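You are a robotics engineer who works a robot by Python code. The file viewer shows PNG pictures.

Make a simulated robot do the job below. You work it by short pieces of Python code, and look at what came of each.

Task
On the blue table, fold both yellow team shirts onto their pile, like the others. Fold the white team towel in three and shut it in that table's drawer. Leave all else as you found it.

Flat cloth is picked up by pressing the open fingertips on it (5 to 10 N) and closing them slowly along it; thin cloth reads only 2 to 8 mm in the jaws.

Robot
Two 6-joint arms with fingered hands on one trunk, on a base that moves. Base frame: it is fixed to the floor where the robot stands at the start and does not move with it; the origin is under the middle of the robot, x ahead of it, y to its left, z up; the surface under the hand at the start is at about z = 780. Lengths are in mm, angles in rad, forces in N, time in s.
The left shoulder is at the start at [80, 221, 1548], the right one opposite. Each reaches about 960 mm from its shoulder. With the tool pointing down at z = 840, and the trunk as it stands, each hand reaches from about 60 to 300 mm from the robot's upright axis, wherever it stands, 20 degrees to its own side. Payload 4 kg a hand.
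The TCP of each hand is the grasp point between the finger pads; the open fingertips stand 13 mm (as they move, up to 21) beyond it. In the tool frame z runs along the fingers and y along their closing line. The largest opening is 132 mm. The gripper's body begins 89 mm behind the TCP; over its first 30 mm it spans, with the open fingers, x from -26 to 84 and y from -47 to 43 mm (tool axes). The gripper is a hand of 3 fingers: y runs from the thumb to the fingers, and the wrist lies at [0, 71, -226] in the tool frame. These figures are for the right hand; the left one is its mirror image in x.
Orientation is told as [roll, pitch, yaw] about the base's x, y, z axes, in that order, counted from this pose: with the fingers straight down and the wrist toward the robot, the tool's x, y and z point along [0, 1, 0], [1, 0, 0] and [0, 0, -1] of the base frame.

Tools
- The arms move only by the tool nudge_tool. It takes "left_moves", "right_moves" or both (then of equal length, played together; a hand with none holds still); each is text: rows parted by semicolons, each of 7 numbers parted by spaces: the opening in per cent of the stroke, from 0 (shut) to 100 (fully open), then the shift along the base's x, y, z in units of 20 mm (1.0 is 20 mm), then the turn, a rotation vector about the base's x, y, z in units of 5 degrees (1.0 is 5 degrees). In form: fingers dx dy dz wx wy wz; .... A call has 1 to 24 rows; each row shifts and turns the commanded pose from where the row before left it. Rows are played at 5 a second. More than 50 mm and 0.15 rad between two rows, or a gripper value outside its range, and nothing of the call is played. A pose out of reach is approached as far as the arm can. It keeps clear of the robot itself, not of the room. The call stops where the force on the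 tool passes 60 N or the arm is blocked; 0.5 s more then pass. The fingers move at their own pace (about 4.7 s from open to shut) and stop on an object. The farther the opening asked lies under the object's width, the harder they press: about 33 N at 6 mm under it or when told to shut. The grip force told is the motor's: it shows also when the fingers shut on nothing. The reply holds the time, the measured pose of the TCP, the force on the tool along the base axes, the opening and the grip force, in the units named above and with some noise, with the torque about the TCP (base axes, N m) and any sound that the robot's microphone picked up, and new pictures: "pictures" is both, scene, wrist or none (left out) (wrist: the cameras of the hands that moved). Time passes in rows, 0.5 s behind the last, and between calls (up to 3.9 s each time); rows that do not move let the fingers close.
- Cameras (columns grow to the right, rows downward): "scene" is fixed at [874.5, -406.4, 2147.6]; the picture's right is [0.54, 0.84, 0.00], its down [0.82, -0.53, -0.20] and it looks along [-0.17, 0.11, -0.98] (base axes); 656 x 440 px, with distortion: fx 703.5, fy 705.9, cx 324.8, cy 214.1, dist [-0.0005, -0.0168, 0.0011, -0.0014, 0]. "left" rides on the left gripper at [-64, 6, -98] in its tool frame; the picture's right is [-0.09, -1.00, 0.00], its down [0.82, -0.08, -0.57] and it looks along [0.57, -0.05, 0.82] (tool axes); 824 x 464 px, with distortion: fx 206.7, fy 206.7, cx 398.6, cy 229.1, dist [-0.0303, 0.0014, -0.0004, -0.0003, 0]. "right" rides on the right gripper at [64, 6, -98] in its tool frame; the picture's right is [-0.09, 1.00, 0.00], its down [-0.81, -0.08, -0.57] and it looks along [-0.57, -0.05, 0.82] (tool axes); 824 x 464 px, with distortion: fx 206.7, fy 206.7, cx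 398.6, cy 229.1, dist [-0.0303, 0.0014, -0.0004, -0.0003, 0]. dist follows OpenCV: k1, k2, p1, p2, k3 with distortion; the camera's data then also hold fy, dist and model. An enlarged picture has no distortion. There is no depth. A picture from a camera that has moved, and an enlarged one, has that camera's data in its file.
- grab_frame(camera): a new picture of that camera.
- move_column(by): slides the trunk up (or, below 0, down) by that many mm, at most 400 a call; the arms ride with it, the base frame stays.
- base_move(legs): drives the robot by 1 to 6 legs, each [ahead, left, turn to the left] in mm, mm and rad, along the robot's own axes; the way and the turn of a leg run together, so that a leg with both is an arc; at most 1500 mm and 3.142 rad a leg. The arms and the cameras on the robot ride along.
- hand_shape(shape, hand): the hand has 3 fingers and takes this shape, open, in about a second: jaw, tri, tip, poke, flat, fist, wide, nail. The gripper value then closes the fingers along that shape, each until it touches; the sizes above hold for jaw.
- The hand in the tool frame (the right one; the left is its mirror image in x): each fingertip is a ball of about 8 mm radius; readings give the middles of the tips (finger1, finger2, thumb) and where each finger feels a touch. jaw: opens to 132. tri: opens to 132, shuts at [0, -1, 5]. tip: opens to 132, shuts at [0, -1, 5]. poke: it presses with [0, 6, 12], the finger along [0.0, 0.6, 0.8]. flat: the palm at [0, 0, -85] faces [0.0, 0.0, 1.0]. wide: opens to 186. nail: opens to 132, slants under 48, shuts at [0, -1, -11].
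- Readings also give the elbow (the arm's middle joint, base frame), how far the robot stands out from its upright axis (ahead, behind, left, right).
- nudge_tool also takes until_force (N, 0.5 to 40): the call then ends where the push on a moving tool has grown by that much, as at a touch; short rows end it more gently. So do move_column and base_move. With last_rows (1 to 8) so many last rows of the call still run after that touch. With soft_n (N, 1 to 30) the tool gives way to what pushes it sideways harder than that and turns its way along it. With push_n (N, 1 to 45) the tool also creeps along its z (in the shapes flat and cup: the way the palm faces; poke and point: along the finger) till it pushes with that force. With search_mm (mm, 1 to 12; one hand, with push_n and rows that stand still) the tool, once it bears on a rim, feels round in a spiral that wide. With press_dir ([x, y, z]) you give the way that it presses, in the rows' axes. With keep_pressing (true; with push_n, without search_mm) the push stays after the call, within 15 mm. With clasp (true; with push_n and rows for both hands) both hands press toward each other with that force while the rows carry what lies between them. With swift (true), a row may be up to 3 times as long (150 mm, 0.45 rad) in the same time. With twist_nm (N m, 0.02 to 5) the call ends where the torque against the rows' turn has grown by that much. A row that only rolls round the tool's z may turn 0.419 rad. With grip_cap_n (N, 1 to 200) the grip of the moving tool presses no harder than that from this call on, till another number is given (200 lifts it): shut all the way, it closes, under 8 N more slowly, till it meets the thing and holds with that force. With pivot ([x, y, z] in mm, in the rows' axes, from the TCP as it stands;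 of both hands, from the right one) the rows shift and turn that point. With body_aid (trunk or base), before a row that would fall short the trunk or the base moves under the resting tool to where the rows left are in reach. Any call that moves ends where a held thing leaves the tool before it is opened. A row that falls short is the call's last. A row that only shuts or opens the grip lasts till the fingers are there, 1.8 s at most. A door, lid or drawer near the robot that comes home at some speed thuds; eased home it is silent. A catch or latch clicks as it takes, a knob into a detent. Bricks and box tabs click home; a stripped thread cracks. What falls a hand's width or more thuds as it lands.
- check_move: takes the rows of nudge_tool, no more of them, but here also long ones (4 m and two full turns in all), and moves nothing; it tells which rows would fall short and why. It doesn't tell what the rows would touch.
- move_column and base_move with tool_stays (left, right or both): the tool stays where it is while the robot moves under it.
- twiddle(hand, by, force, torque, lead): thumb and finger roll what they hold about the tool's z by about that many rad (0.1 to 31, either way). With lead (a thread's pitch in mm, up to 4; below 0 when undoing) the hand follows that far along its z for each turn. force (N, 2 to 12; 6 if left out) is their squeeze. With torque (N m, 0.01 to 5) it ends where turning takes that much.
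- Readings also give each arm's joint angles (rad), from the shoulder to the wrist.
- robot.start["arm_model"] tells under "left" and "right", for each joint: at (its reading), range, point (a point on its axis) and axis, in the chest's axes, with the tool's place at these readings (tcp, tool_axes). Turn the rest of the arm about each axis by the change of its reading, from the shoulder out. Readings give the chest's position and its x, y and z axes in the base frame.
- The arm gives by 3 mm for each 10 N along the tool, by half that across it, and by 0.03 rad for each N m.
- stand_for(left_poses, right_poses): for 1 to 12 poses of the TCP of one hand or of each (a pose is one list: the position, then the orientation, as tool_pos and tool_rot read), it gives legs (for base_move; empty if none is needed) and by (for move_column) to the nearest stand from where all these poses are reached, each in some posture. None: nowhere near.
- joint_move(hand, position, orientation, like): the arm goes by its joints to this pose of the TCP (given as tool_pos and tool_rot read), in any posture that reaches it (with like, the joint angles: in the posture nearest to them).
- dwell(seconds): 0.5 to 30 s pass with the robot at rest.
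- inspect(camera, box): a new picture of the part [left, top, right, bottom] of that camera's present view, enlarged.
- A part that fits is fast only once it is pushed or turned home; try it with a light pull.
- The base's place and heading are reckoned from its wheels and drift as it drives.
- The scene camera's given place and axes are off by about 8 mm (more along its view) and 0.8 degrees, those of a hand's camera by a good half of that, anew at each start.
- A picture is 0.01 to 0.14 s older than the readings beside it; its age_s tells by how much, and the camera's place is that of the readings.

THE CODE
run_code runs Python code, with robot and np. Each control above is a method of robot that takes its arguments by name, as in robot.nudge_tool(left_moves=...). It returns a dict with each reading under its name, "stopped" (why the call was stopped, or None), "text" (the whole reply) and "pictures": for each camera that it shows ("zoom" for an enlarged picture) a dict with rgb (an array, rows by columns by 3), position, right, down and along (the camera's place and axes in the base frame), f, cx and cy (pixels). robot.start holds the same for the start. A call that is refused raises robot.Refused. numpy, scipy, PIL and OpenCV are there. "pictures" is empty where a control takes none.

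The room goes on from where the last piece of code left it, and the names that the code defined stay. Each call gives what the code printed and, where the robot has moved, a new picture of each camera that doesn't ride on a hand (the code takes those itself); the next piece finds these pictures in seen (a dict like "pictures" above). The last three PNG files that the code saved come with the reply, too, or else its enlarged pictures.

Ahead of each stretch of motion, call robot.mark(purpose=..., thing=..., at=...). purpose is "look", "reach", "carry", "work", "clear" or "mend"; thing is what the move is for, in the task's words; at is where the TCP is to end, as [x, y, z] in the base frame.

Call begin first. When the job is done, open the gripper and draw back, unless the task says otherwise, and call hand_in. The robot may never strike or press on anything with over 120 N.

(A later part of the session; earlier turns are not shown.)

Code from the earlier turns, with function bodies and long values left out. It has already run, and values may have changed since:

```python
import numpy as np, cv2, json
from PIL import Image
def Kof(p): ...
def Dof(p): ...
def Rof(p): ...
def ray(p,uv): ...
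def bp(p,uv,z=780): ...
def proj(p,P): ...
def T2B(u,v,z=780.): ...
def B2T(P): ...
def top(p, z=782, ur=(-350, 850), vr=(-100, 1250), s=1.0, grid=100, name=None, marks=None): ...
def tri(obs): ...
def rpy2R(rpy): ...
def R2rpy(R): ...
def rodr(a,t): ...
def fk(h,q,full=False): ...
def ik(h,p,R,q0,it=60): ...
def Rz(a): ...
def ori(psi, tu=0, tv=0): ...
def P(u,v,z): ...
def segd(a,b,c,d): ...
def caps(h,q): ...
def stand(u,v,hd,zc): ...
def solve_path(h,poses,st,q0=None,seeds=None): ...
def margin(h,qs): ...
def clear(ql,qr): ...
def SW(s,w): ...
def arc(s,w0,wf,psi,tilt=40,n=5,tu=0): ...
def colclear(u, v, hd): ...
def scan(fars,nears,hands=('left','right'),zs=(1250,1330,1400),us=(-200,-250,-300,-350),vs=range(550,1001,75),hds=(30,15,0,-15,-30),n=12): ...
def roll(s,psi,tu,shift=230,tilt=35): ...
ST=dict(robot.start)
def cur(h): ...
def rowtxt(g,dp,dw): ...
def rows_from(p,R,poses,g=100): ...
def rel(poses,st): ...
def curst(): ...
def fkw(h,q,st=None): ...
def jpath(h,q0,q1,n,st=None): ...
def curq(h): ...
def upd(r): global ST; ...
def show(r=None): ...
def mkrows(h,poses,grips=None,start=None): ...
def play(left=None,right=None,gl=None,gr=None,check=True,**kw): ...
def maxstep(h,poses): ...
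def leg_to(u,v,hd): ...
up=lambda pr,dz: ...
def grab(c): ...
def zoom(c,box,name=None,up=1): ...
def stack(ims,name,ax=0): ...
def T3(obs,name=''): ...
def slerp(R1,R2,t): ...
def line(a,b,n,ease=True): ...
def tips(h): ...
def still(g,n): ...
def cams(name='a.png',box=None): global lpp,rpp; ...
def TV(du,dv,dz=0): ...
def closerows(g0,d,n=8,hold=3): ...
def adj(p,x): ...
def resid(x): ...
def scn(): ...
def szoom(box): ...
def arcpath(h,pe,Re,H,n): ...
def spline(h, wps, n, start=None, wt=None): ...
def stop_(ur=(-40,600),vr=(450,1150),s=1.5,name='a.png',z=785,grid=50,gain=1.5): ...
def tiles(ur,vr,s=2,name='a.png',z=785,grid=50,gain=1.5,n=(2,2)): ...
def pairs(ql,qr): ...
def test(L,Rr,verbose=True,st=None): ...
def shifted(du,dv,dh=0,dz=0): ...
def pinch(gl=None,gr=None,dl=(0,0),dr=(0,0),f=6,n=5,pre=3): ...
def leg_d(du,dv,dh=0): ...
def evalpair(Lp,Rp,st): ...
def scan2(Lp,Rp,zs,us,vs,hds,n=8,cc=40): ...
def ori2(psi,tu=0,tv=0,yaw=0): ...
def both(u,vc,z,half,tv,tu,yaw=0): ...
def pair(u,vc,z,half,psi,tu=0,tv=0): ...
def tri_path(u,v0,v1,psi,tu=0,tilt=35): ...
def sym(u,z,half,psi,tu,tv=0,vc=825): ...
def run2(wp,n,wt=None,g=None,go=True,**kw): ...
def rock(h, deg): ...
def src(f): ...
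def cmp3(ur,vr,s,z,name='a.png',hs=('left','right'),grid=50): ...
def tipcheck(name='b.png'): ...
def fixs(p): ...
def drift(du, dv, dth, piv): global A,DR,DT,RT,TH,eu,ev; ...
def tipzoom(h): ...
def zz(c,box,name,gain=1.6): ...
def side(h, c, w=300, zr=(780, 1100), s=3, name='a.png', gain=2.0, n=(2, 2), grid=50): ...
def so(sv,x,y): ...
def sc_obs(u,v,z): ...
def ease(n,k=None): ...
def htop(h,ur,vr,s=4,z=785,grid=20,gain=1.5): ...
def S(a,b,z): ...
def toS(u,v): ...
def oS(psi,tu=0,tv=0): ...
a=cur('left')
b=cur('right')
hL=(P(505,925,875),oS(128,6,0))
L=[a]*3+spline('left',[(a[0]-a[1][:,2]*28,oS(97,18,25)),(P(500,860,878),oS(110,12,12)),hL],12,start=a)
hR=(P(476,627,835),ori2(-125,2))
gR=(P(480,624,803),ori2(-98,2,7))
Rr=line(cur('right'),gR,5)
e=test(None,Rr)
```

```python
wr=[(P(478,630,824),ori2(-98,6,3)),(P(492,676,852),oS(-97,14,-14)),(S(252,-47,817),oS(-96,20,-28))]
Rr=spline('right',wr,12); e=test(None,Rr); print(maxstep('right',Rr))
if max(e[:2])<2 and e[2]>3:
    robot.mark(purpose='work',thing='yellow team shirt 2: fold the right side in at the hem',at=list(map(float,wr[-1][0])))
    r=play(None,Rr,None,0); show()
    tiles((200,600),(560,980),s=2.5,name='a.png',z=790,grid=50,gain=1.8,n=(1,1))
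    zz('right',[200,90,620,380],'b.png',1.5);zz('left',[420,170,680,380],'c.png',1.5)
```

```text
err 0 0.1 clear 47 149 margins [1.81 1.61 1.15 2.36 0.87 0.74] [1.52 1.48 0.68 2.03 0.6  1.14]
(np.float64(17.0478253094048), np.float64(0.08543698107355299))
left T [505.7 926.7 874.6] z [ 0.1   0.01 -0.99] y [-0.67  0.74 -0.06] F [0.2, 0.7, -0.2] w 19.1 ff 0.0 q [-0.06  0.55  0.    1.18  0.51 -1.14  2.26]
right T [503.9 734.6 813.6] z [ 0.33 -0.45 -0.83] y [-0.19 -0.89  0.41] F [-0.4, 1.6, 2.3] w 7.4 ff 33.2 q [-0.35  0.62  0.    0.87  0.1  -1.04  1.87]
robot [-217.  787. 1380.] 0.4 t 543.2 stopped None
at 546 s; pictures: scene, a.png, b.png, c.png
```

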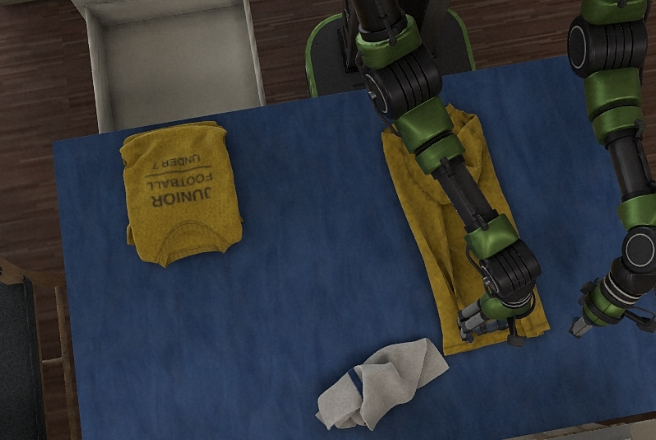

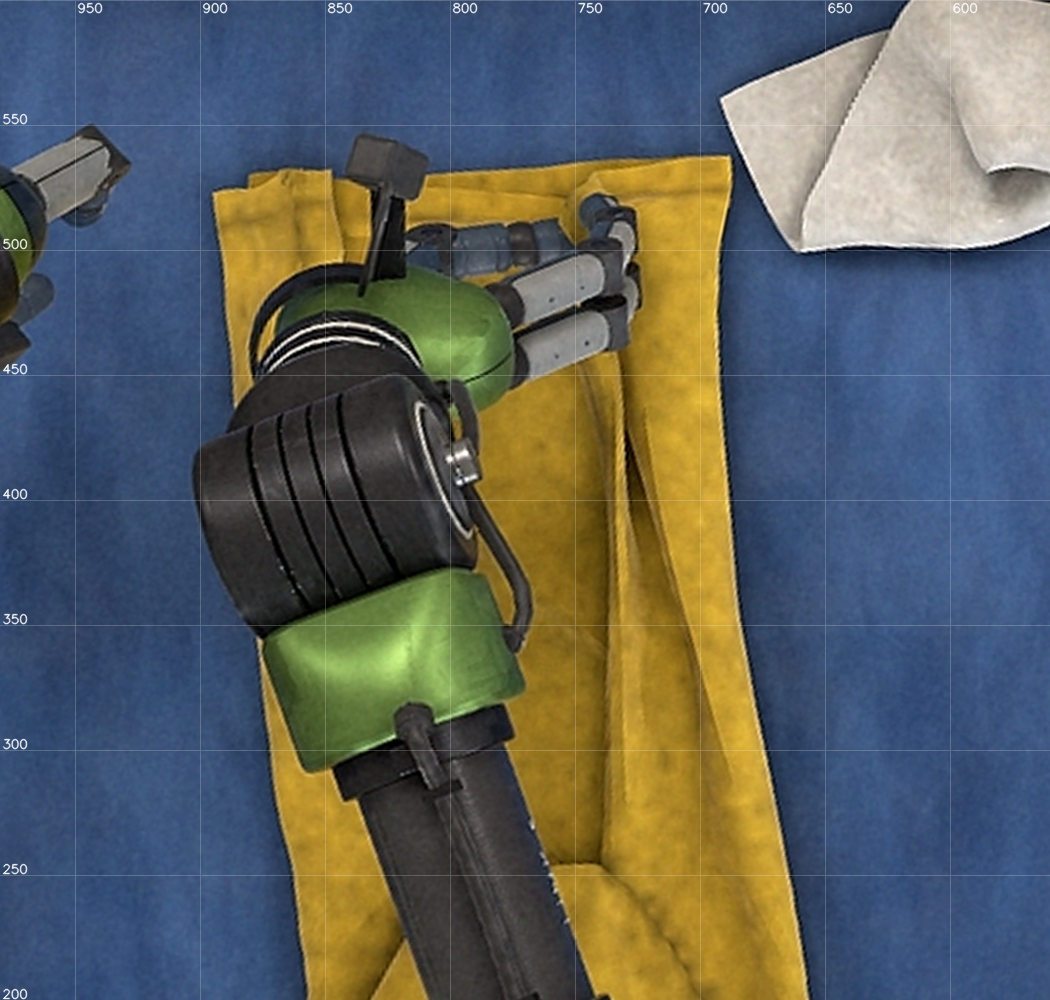

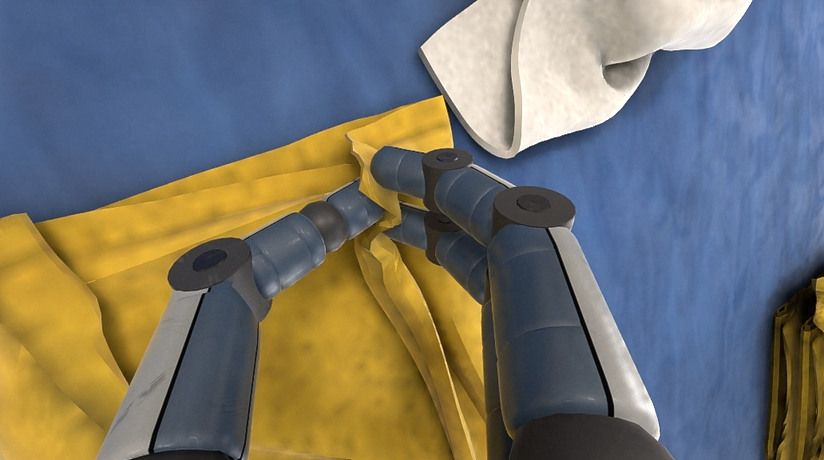

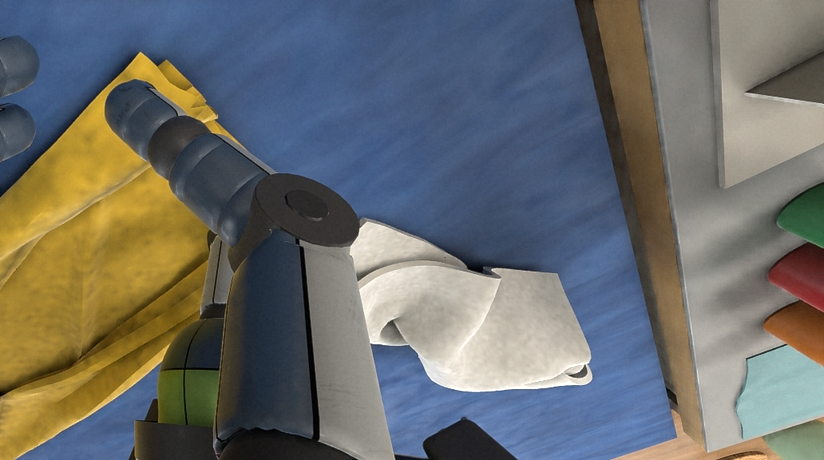

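```python
st=curst()
for dz in (0,-30,-60):
    for tu in (0,-6):
        e=evalpair([(P(520,880,800),oS(150,tu))],[(P(533,704,800),oS(-150,tu))],(st[0]+[0,0,dz],st[1])); print(dz,tu,e and (e[:3],e[3][0][3].round(2),e[4][0][3].round(2)))
b=(P(513,740,814),oS(-96,20,-28))
hL=(P(515,880,892),oS(150,-2)); hR=(P(528,704,892),oS(-150,-2))
Rr=line(cur('right'),b,2)+[b]*2+spline('right',[(b[0]-b[1][:,2]*28,oS(-97,18,-25)),(P(510,730,880),oS(-118,10,-10)),hR],14,start=b)
L=[cur('left')]*10+line(cur('left'),hL,8)
e=test(L,Rr);print(maxstep('right',Rr))
if max(e[:2])<2 and e[2]>3:
    robot.mark(purpose='reach',thing='yellow team shirt 2 (hem)',at=list(map(float,P(520,880,800))))
    r=play(L,Rr,19,[0,0,8,15,15,15,15,15]+[19]*10); show()
    tiles((0,600),(560,980),s=1.8,name='a.png',z=790,grid=50,gain=1.8,n=(2,1))
    stack([htop('left',(460,580),(800,920),5,788,10),htop('right',(460,580),(660,780),5,788,10)],'b.png',1)
```

```text
0 0 ((67, 195, np.float64(0.21)), np.float64(0.69), np.float64(0.49))
0 -6 None
-30 0 ((67, 189, np.float64(0.23)), np.float64(0.84), np.float64(0.7))
-30 -6 ((67, 213, np.float64(0.1)), np.float64(0.65), np.float64(0.38))
-60 0 ((67, 186, np.float64(0.21)), np.float64(0.95), np.float64(0.84))
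-60 -6 ((67, 207, np.float64(0.21)), np.float64(0.79), np.float64(0.63))
err 0.3 0.4 clear 31 151 margins [1.7  1.49 1.   2.35 0.88 0.18] [1.51 1.43 0.73 2.47 0.84 0.37]
(np.float64(14.128345007829251), np.float64(0.11426943149394937))
left T [514.9 879.2 892. ] z [-0.03 -0.   -1.  ] y [-0.9   0.43  0.03] F [0.2, 0.5, -0.5] w 23.8 ff 0.0 q [-0.17  0.65  0.    1.08  0.2  -1.09  2.84]
right T [527.7 703.8 892.1] z [-0.03 -0.01 -1.  ] y [-0.82 -0.57  0.03] F [0.3, 0.3, 0.1] w 24.8 ff 0.0 q [-0.15  0.71  0.    0.98  0.31 -1.09  2.64]
robot [-217.  787. 1380.] 0.4 t 552.1 stopped None
at 552 s; pictures: scene, a.png, b.png
```

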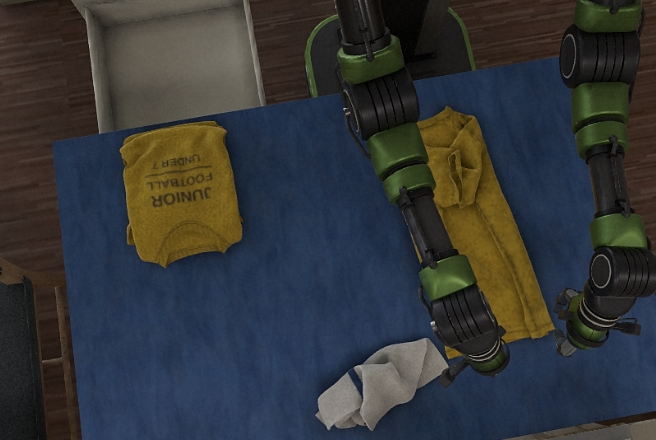

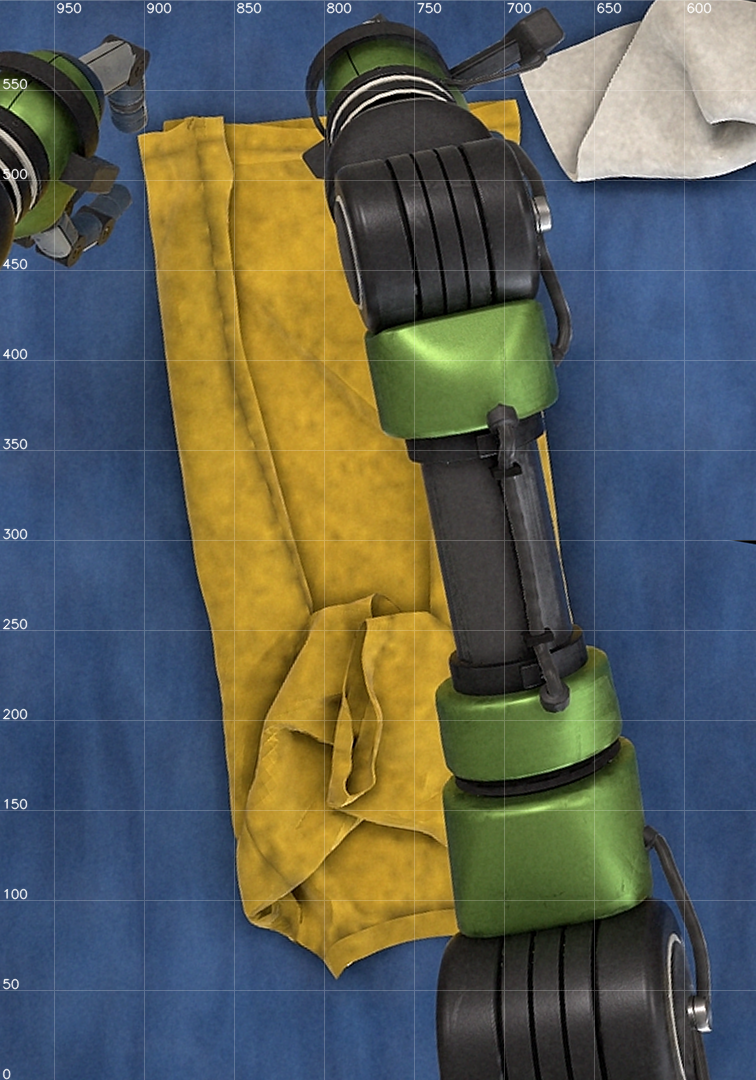

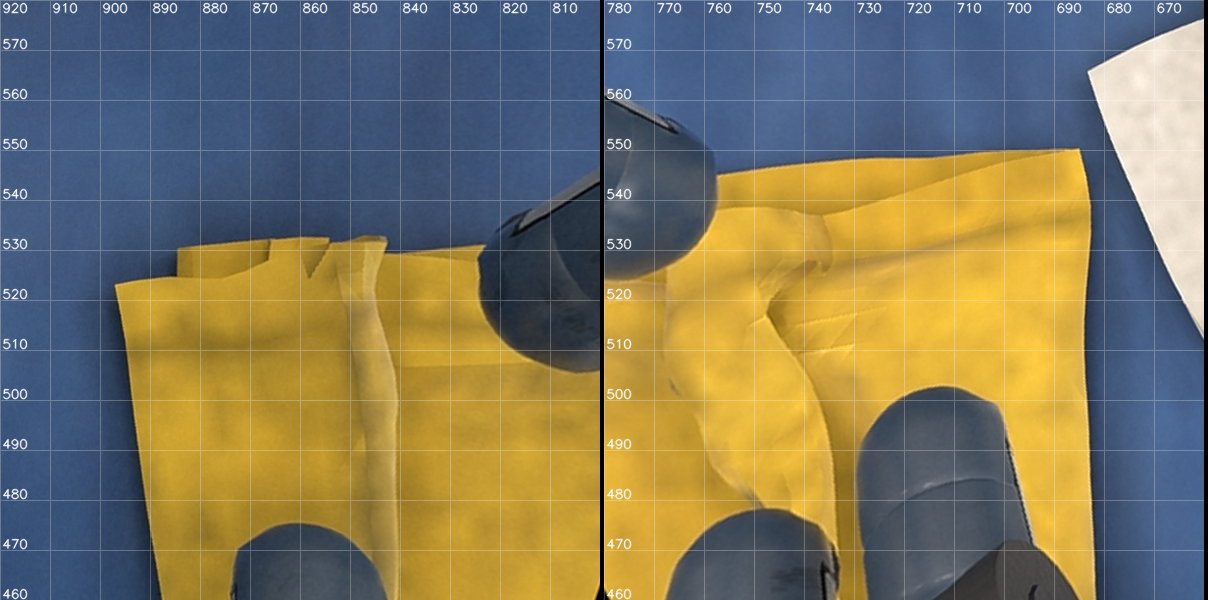

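```python
r=upd(robot.move_column(by=-50))
gL=(P(518,880,801),oS(150,-6)); gR=(P(535,706,801),oS(-157,-6))
L=line(cur('left'),gL,4);Rr=line(cur('right'),gR,4);e=test(L,Rr)
if max(e[:2])<2 and e[2]>3:
    r=play(L,Rr,20,20); print(tips('left'),tips('right'))
    r=pinch(20,20,(-2,0),(-2,0),f=7,pre=4,n=6); show(); print(tips('left'),tips('right'))
    zz('left',[300,130,500,280],'b.png',1.5);zz('right',[300,130,500,280],'c.png',1.5)
```

```text
err 0.0 0.1 clear 65 190 margins [1.7  1.41 0.74 2.62 0.95 0.18] [1.71 1.31 0.56 2.55 0.96 0.27]
[[503.8  899.85 795.68]
 [493.15 878.25 796.76]
 [536.46 870.15 795.15]] [[521.89 685.66 797.66]
 [510.09 706.47 798.23]
 [553.95 716.49 795.36]]
left T [515.3 879.6 793.5] z [-0.1  -0.01 -0.99] y [-0.9   0.43  0.09] F [0.3, 0.6, 7.3] w 8.8 ff 32.7 q [-0.16  0.74  0.    0.79  0.25 -0.96  2.79]
right T [532.4 706.  790.6] z [-0.11 -0.   -0.99] y [-0.88 -0.46  0.1 ] F [-1.5, -0.2, 6.8] w 4.3 ff 32.7 q [-0.16  0.84  0.    0.6   0.27 -0.88  2.73]
robot [-217.  787. 1330.] 0.4 t 559.3 stopped None
[[515.01 892.34 790.72]
 [502.28 871.79 792.71]
 [520.87 877.73 791.62]] [[536.79 694.32 788.87]
 [525.41 715.98 790.09]
 [530.7  705.11 794.  ]]
at 559 s; pictures: scene, b.png, c.png
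```

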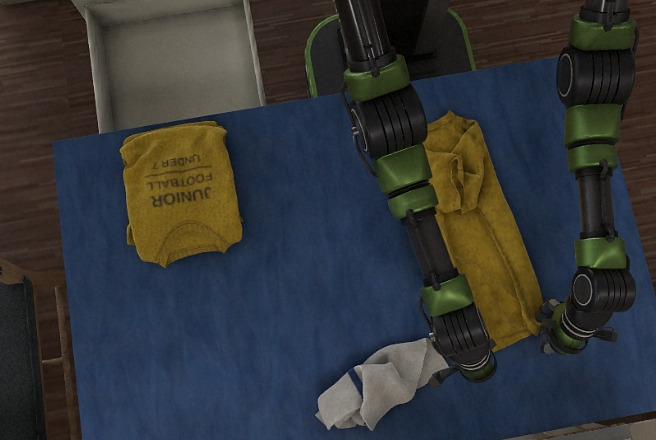

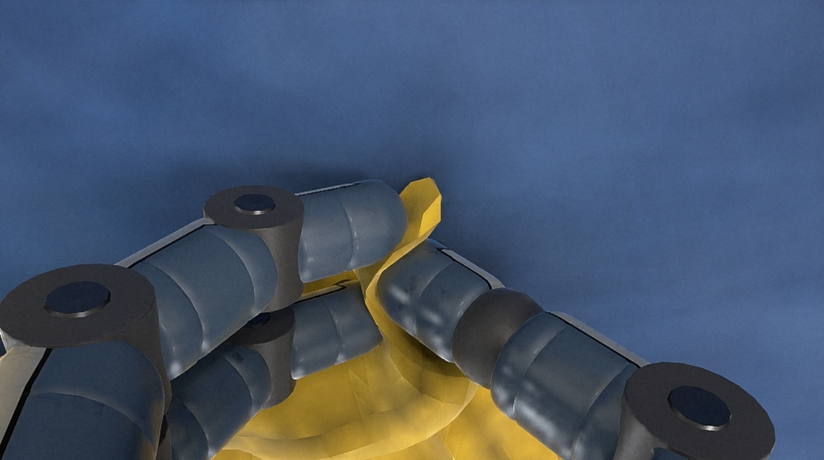

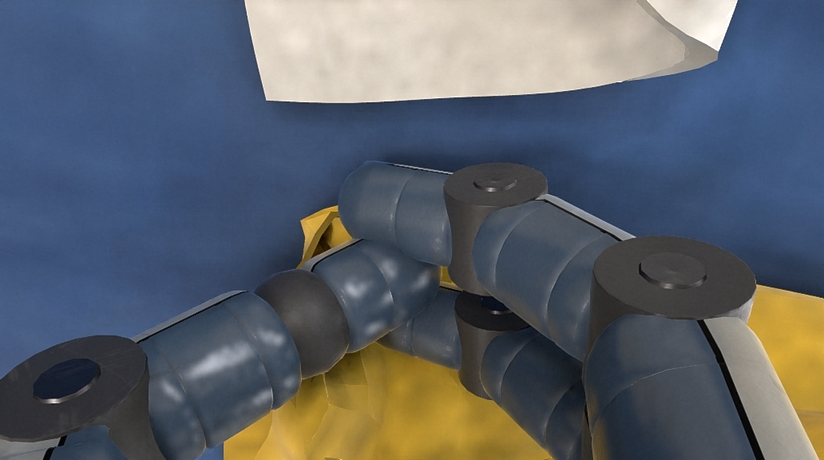

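```python
zz('right',[355,160,435,240],'b.png',1.6)
print(proj(grab('left'),cur('right')[0]))
zz('left',[520,330,700,464],'c.png',1.6)
print([k for k in ST if 'touch' in k or 'feel' in k]); print(r['text'][-700:])
```

```text
[[471.88 349.41]]
['left_touch', 'right_touch']
 -0.14, 7.03]
right_torque: [-0.01, 0.09, 0.0]
right_gripper_width: 4.3
right_finger_force: 32.7
right_shape: jaw
right_fingertips: [[12.5, 1.3, 1.3], [-12.0, 1.5, 1.2], [-0.1, 2.2, -3.2]]
right_joint angles: [-0.164, 0.838, 0.0, 0.597, 0.271, -0.88, 2.733]
right_elbow: [617.0, -128.0, 1108.0]
left joints allow a turn about the tool's z of: [0.698, -0.175]
right joints allow a turn about the tool's z of: [0.175, -0.349]
trunk travel left (down, up): [-583.0, 257.0]
robot x, y, heading: [340.7, 182.7, -0.417]
stands out: [810.0, 290.0, 300.0, 300.0]
chest position: [342.0, 182.2, 1330.3]
chest axes: [[0.9133, -0.4073, -0.0021], [0.4073, 0.9133, 0.0001], [0.0018, -0.0009, 1.0]]
stops so far: 1
at 559 s; pictures: b.png, c.png
```

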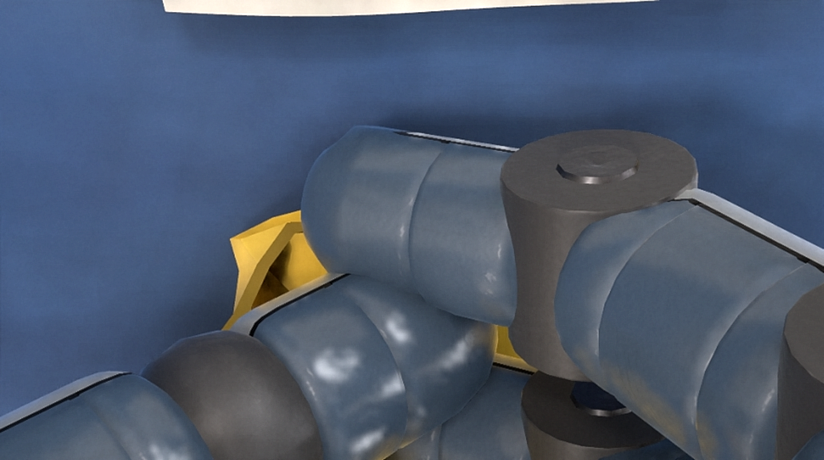

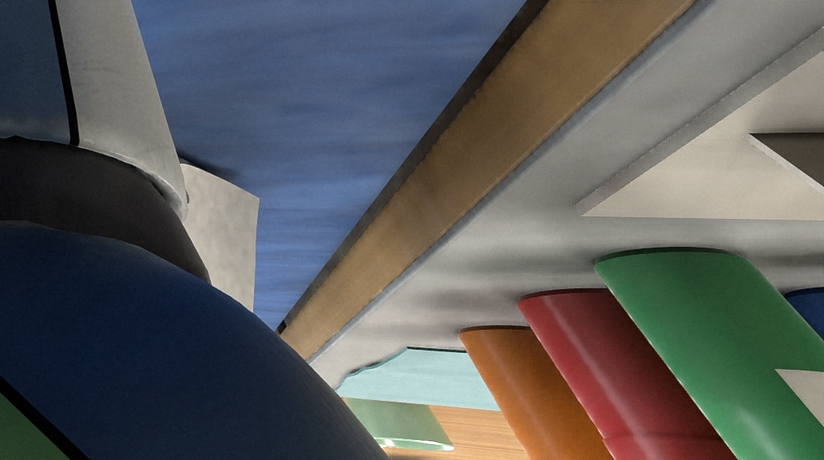

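```python
b=cur('right')
robot.mark(purpose='mend',thing='yellow team shirt 2 (right hem corner)',at=list(map(float,P(530,714,795))))
hR=(P(530,713,812),oS(-162,-4))
Rr=line(b,(b[0]+[0,0,12],b[1]),2)+line((b[0]+[0,0,12],b[1]),hR,3)
r=play(None,Rr,None,[0,10,20,22,22]); show()
Image.fromarray(htop('right',(490,580),(660,770),7,788,10,1.6)).save('a.png')
zz('right',[300,130,500,280],'c.png',1.5)
```

```text
left T [515.5 879.7 793.4] z [-0.11 -0.01 -0.99] y [-0.9   0.43  0.09] F [-0.5, 1.0, 7.8] w 8.8 ff 33.0 q [-0.16  0.74  0.    0.8   0.25 -0.97  2.79]
right T [529.4 712.6 809.1] z [-0.07 -0.   -1.  ] y [-0.92 -0.38  0.07] F [0.4, -0.1, -0.3] w 27.2 ff 0.1 q [-0.19  0.75  0.    0.81  0.17 -0.95  2.89]
robot [-217.  787. 1330.] 0.4 t 560.8 stopped None
at 561 s; pictures: scene, a.png, c.png
```

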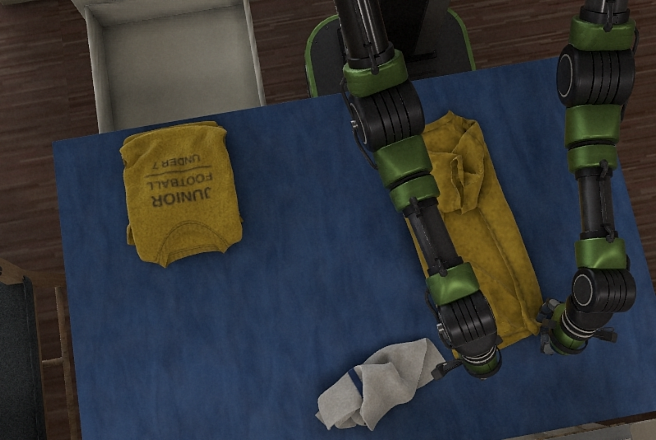

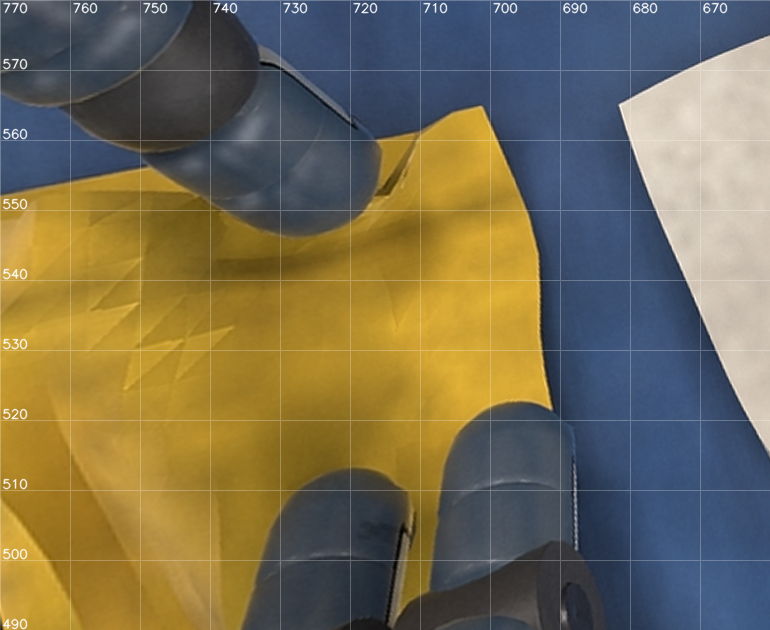

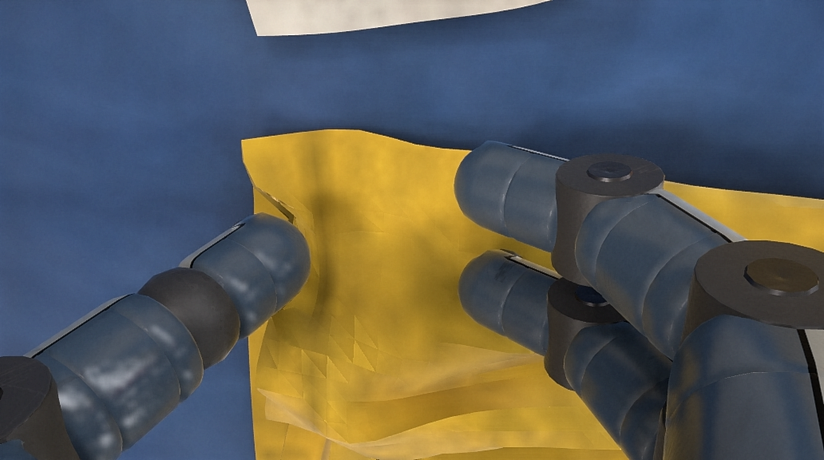

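```python
gR=(P(537,716,803),oS(-162,-6))
Rr=line((cur('right')),(P(537,716,810),oS(-162,-6)),2)+[gR]; e=test(None,Rr)
r=play(None,Rr,None,[19,18,18])
r=upd(robot.nudge_tool(right_moves=still(18,4),push_n=7)); print(tips('right'),ST.get('right_touch'),r.get('right_touch'),ST['right_force'])
zz('right',[300,130,500,280],'b.png',1.5)
```

```text
err 0 0.1 clear 57 201 margins [1.71 1.43 0.76 2.61 1.04 0.21] [1.68 1.29 0.52 2.68 1.1  0.12]
[[522.64 697.31 794.49]
 [513.79 719.18 795.1 ]
 [555.16 724.17 792.09]] [[7.8, 3.2, 10.9], [-15.4, 2.8, 9.9], None] None [0.1, -0.4, 2.3]
at 563 s; pictures: scene, b.png
```

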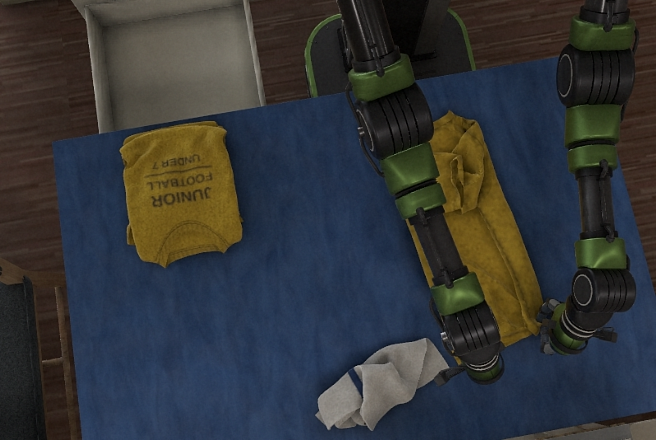

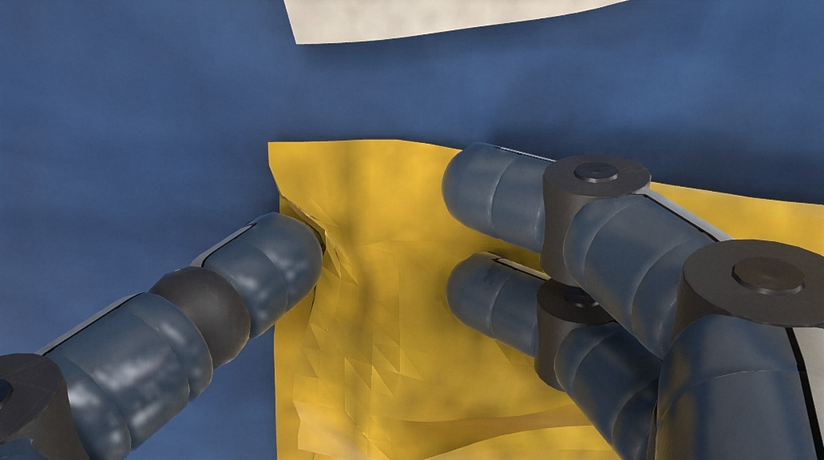

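```python
r=pinch(None,18,(0,0),(-3,-1),f=7,pre=2,n=6); show(); print(tips('right'),ST['right_fingertips'])
zz('right',[300,130,500,280],'b.png',1.5)
```

```text
left T [515.4 879.7 793.5] z [-0.1  -0.01 -0.99] y [-0.9   0.43  0.09] F [0.2, 1.0, 6.7] w 8.8 ff 32.6 q [-0.16  0.74  0.    0.79  0.25 -0.96  2.79]
right T [533.5 715.6 792.9] z [-0.1  -0.01 -0.99] y [-0.92 -0.38  0.1 ] F [0.5, -1.1, 6.4] w 6.8 ff 33.1 q [-0.19  0.83  0.    0.61  0.18 -0.86  2.88]
robot [-217.  787. 1330.] 0.4 t 567.5 stopped None
[[535.96 704.06 791.12]
 [522.75 724.48 791.02]
 [536.05 717.22 793.53]] [[11.7, 2.0, 1.6], [-12.2, 6.3, 2.9], [-0.5, -2.9, -0.9]]
at 568 s; pictures: scene, b.png
```

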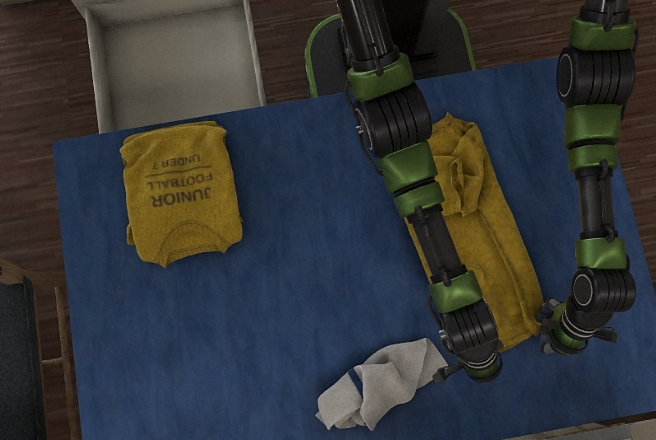

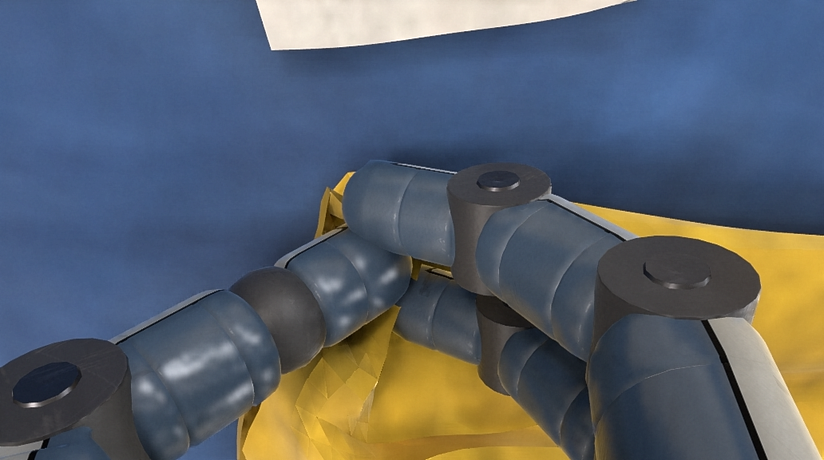

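```python
robot.mark(purpose='work',thing='yellow team shirt 2: fold it in half',at=list(map(float,S(-170,0,822))))
pl,Rl=cur('left');pr,Rr_=cur('right')
r=play(line((pl,Rl),(pl+TV(-20,0,30),oS(150,-3)),4),line((pr,Rr_),(pr+TV(-22,-2,30),oS(-160,-3)),4),0,0); show()
zz('right',[270,130,560,340],'b.png',1.5);zz('left',[270,130,560,340],'c.png',1.5)
zz('scene',[420,270,600,390],'a.png',1.7)
```

```text
left T [494.1 879.1 819.6] z [-0.05 -0.01 -1.  ] y [-0.9   0.43  0.05] F [0.3, 0.8, -0.5] w 8.5 ff 33.0 q [-0.17  0.6   0.    1.11  0.21 -1.09  2.83]
right T [509.9 713.4 819.6] z [-0.05 -0.01 -1.  ] y [-0.91 -0.41  0.05] F [0.1, 0.2, -0.4] w 5.9 ff 32.6 q [-0.19  0.66  0.    1.01  0.17 -1.04  2.88]
robot [-217.  787. 1330.] 0.4 t 569.1 stopped None
at 569 s; pictures: scene, b.png, c.png, a.png
```

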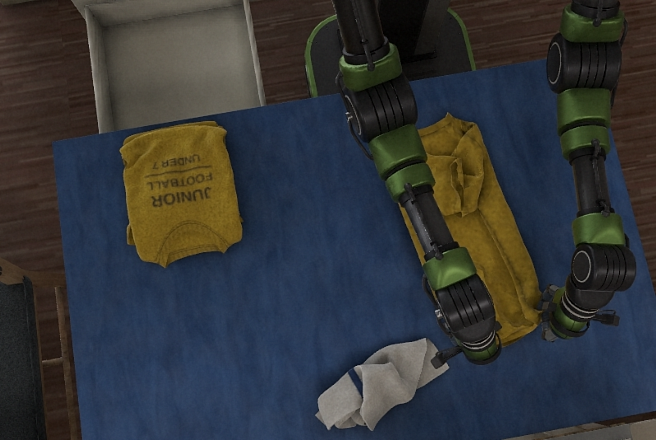

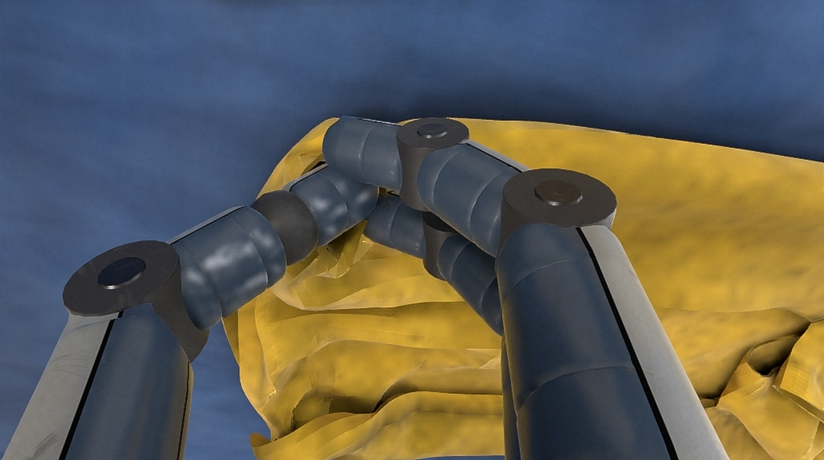

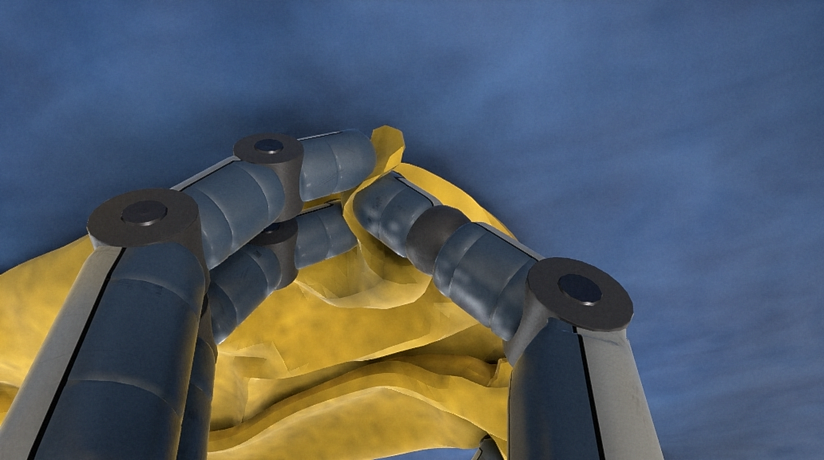

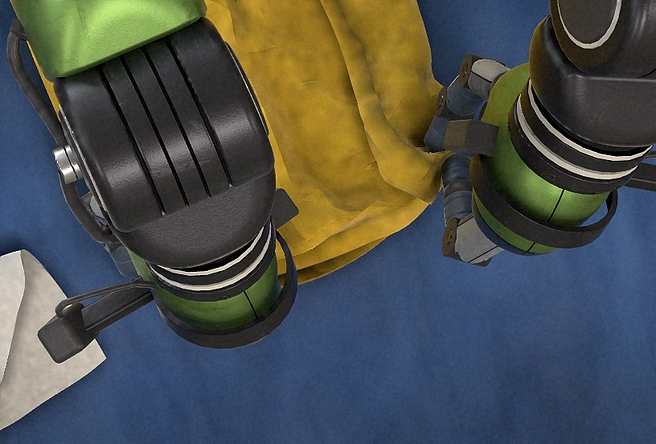

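```python
YW=6.3; C0=np.array([251.,765.])
def symS(a,z,half,psi,tu,tv=0,bc=0): return (S(a,bc+half,z),oS(psi,tu,-tv)),(S(a,bc-half,z),oS(-psi,tu,tv))
print(toS(*B2T(cur('left')[0])[:2]),toS(*B2T(cur('right')[0])[:2]))
st=curst()
stB=stand(-217-125,787-14,0.4,1410)
for w in [symS(10,978,92,138,16,6),symS(-70,910,94,130,26,6),symS(-145,825,94,125,35,4)]:
    e=evalpair([w[0]],[w[1]],stB);print(e and e[:3])
r=run2([symS(195,862,86,150,4,2),symS(135,898,90,141,13,5)],7,g=0)
r=upd(robot.move_column(by=80))
r=upd(robot.base_move(legs=[leg_d(-125,-14)])); show()
tiles((0,600),(560,980),s=1.8,name='a.png',z=790,grid=50,gain=1.8,n=(2,1))
cams('b.png')
```

```text
[254.1  86.8] [251.7 -79.7]
(97, 70, np.float64(0.33))
(101, 39, np.float64(0.29))
(94, 32, np.float64(0.42))
err 0.0 0.0 clear 59 72 margins [1.65 1.31 0.65 2.6  0.82 0.08] [1.68 1.37 0.73 2.35 0.73 0.17]
left T [375.6 869.1 897.9] z [ 0.23 -0.06 -0.97] y [-0.81  0.54 -0.23] F [1.1, 0.8, -0.1] w 8.3 ff 32.9 q [-0.22  0.16  0.    1.93  0.25 -1.19  2.77]
right T [395.3 690.6 898.3] z [ 0.21  0.11 -0.97] y [-0.67 -0.71 -0.23] F [1.1, 0.3, -0.6] w 5.9 ff 33.3 q [-0.11  0.22  0.    1.85  0.51 -1.28  2.48]
robot [-217.  787. 1330.] 0.4 t 571.7 stopped None
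   left joints allow a turn about the tool's z of [1.396, -0.175]
   right joints allow a turn about the tool's z of [0.349, -1.222]
   stops so far 1
left T [246.7 853.7 977.6] z [ 0.23 -0.06 -0.97] y [-0.81  0.54 -0.23] F [0.8, 0.9, -0.4] w 8.3 ff 33.0 q [-0.22  0.16  0.    1.93  0.25 -1.19  2.77]
right T [265.8 674.8 978.4] z [ 0.21  0.11 -0.97] y [-0.67 -0.7  -0.23] F [0.1, -0.5, -0.8] w 5.9 ff 32.9 q [-0.11  0.22  0.    1.85  0.51 -1.28  2.48]
robot [-344.  775. 1410.] -0.3 t 576.0 stopped None
at 576 s; pictures: scene, a.png, b.png
```

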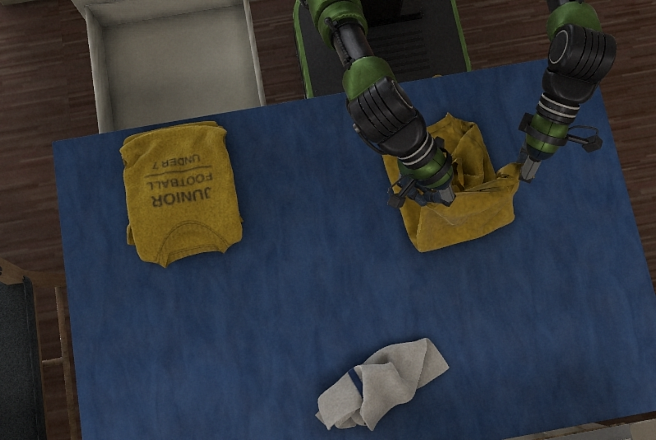

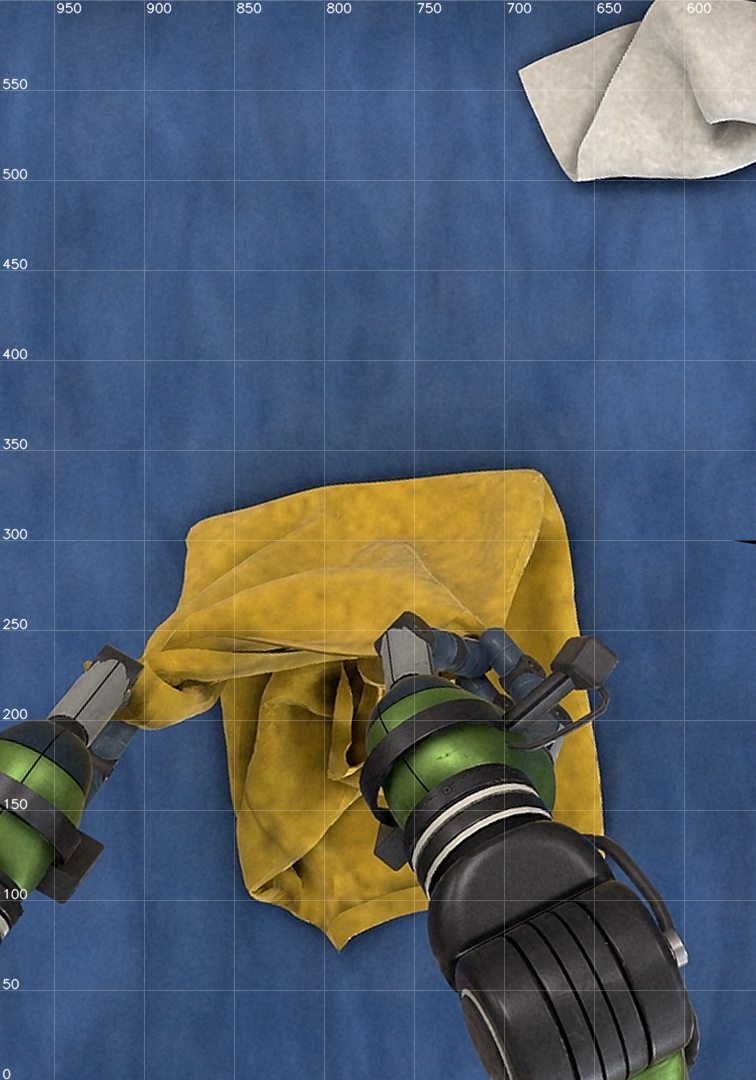

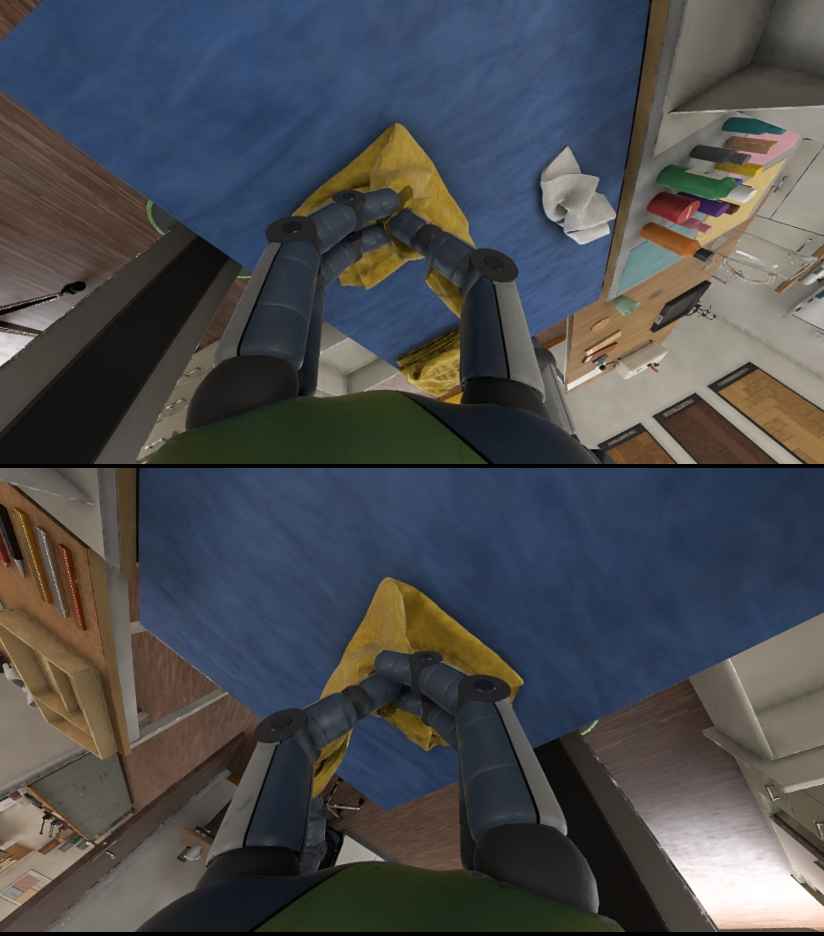

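```python
r=run2([symS(-55,915,93,131,25,6,-3),symS(-118,836,94,125,35,4,-3)],10,g=0)
tiles((20,400),(580,940),s=2.6,name='a.png',z=795,grid=50,gain=1.8,n=(1,1))
zz('left',[200,40,620,400],'b.png',1.5);zz('right',[200,40,620,400],'c.png',1.5)
```

```text
err 0.0 0.0 clear 90 32 margins [1.46 0.8  0.57 2.47 0.86 0.27] [1.77 0.84 0.64 1.82 0.76 0.58]
left T [123.3 842.3 836. ] z [ 0.57 -0.01 -0.82] y [-0.53  0.76 -0.38] F [1.5, 0.7, 1.2] w 8.3 ff 33.1 q [-0.41 -0.36  0.    1.89  0.41 -0.39  2.21]
right T [144.5 655.6 836. ] z [ 0.56  0.13 -0.82] y [-0.34 -0.86 -0.38] F [1.0, 0.9, -0.9] w 5.9 ff 32.8 q [-0.04 -0.32  0.    1.86  1.04 -0.81  1.44]
robot [-344.  775. 1411.] -0.3 t 578.7 stopped None
   left joints allow a turn about the tool's z of [5.76, 0.0]
   right joints allow a turn about the tool's z of [0.524, -5.236]
   stops so far 1
at 579 s; pictures: scene, a.png, b.png, c.png
```

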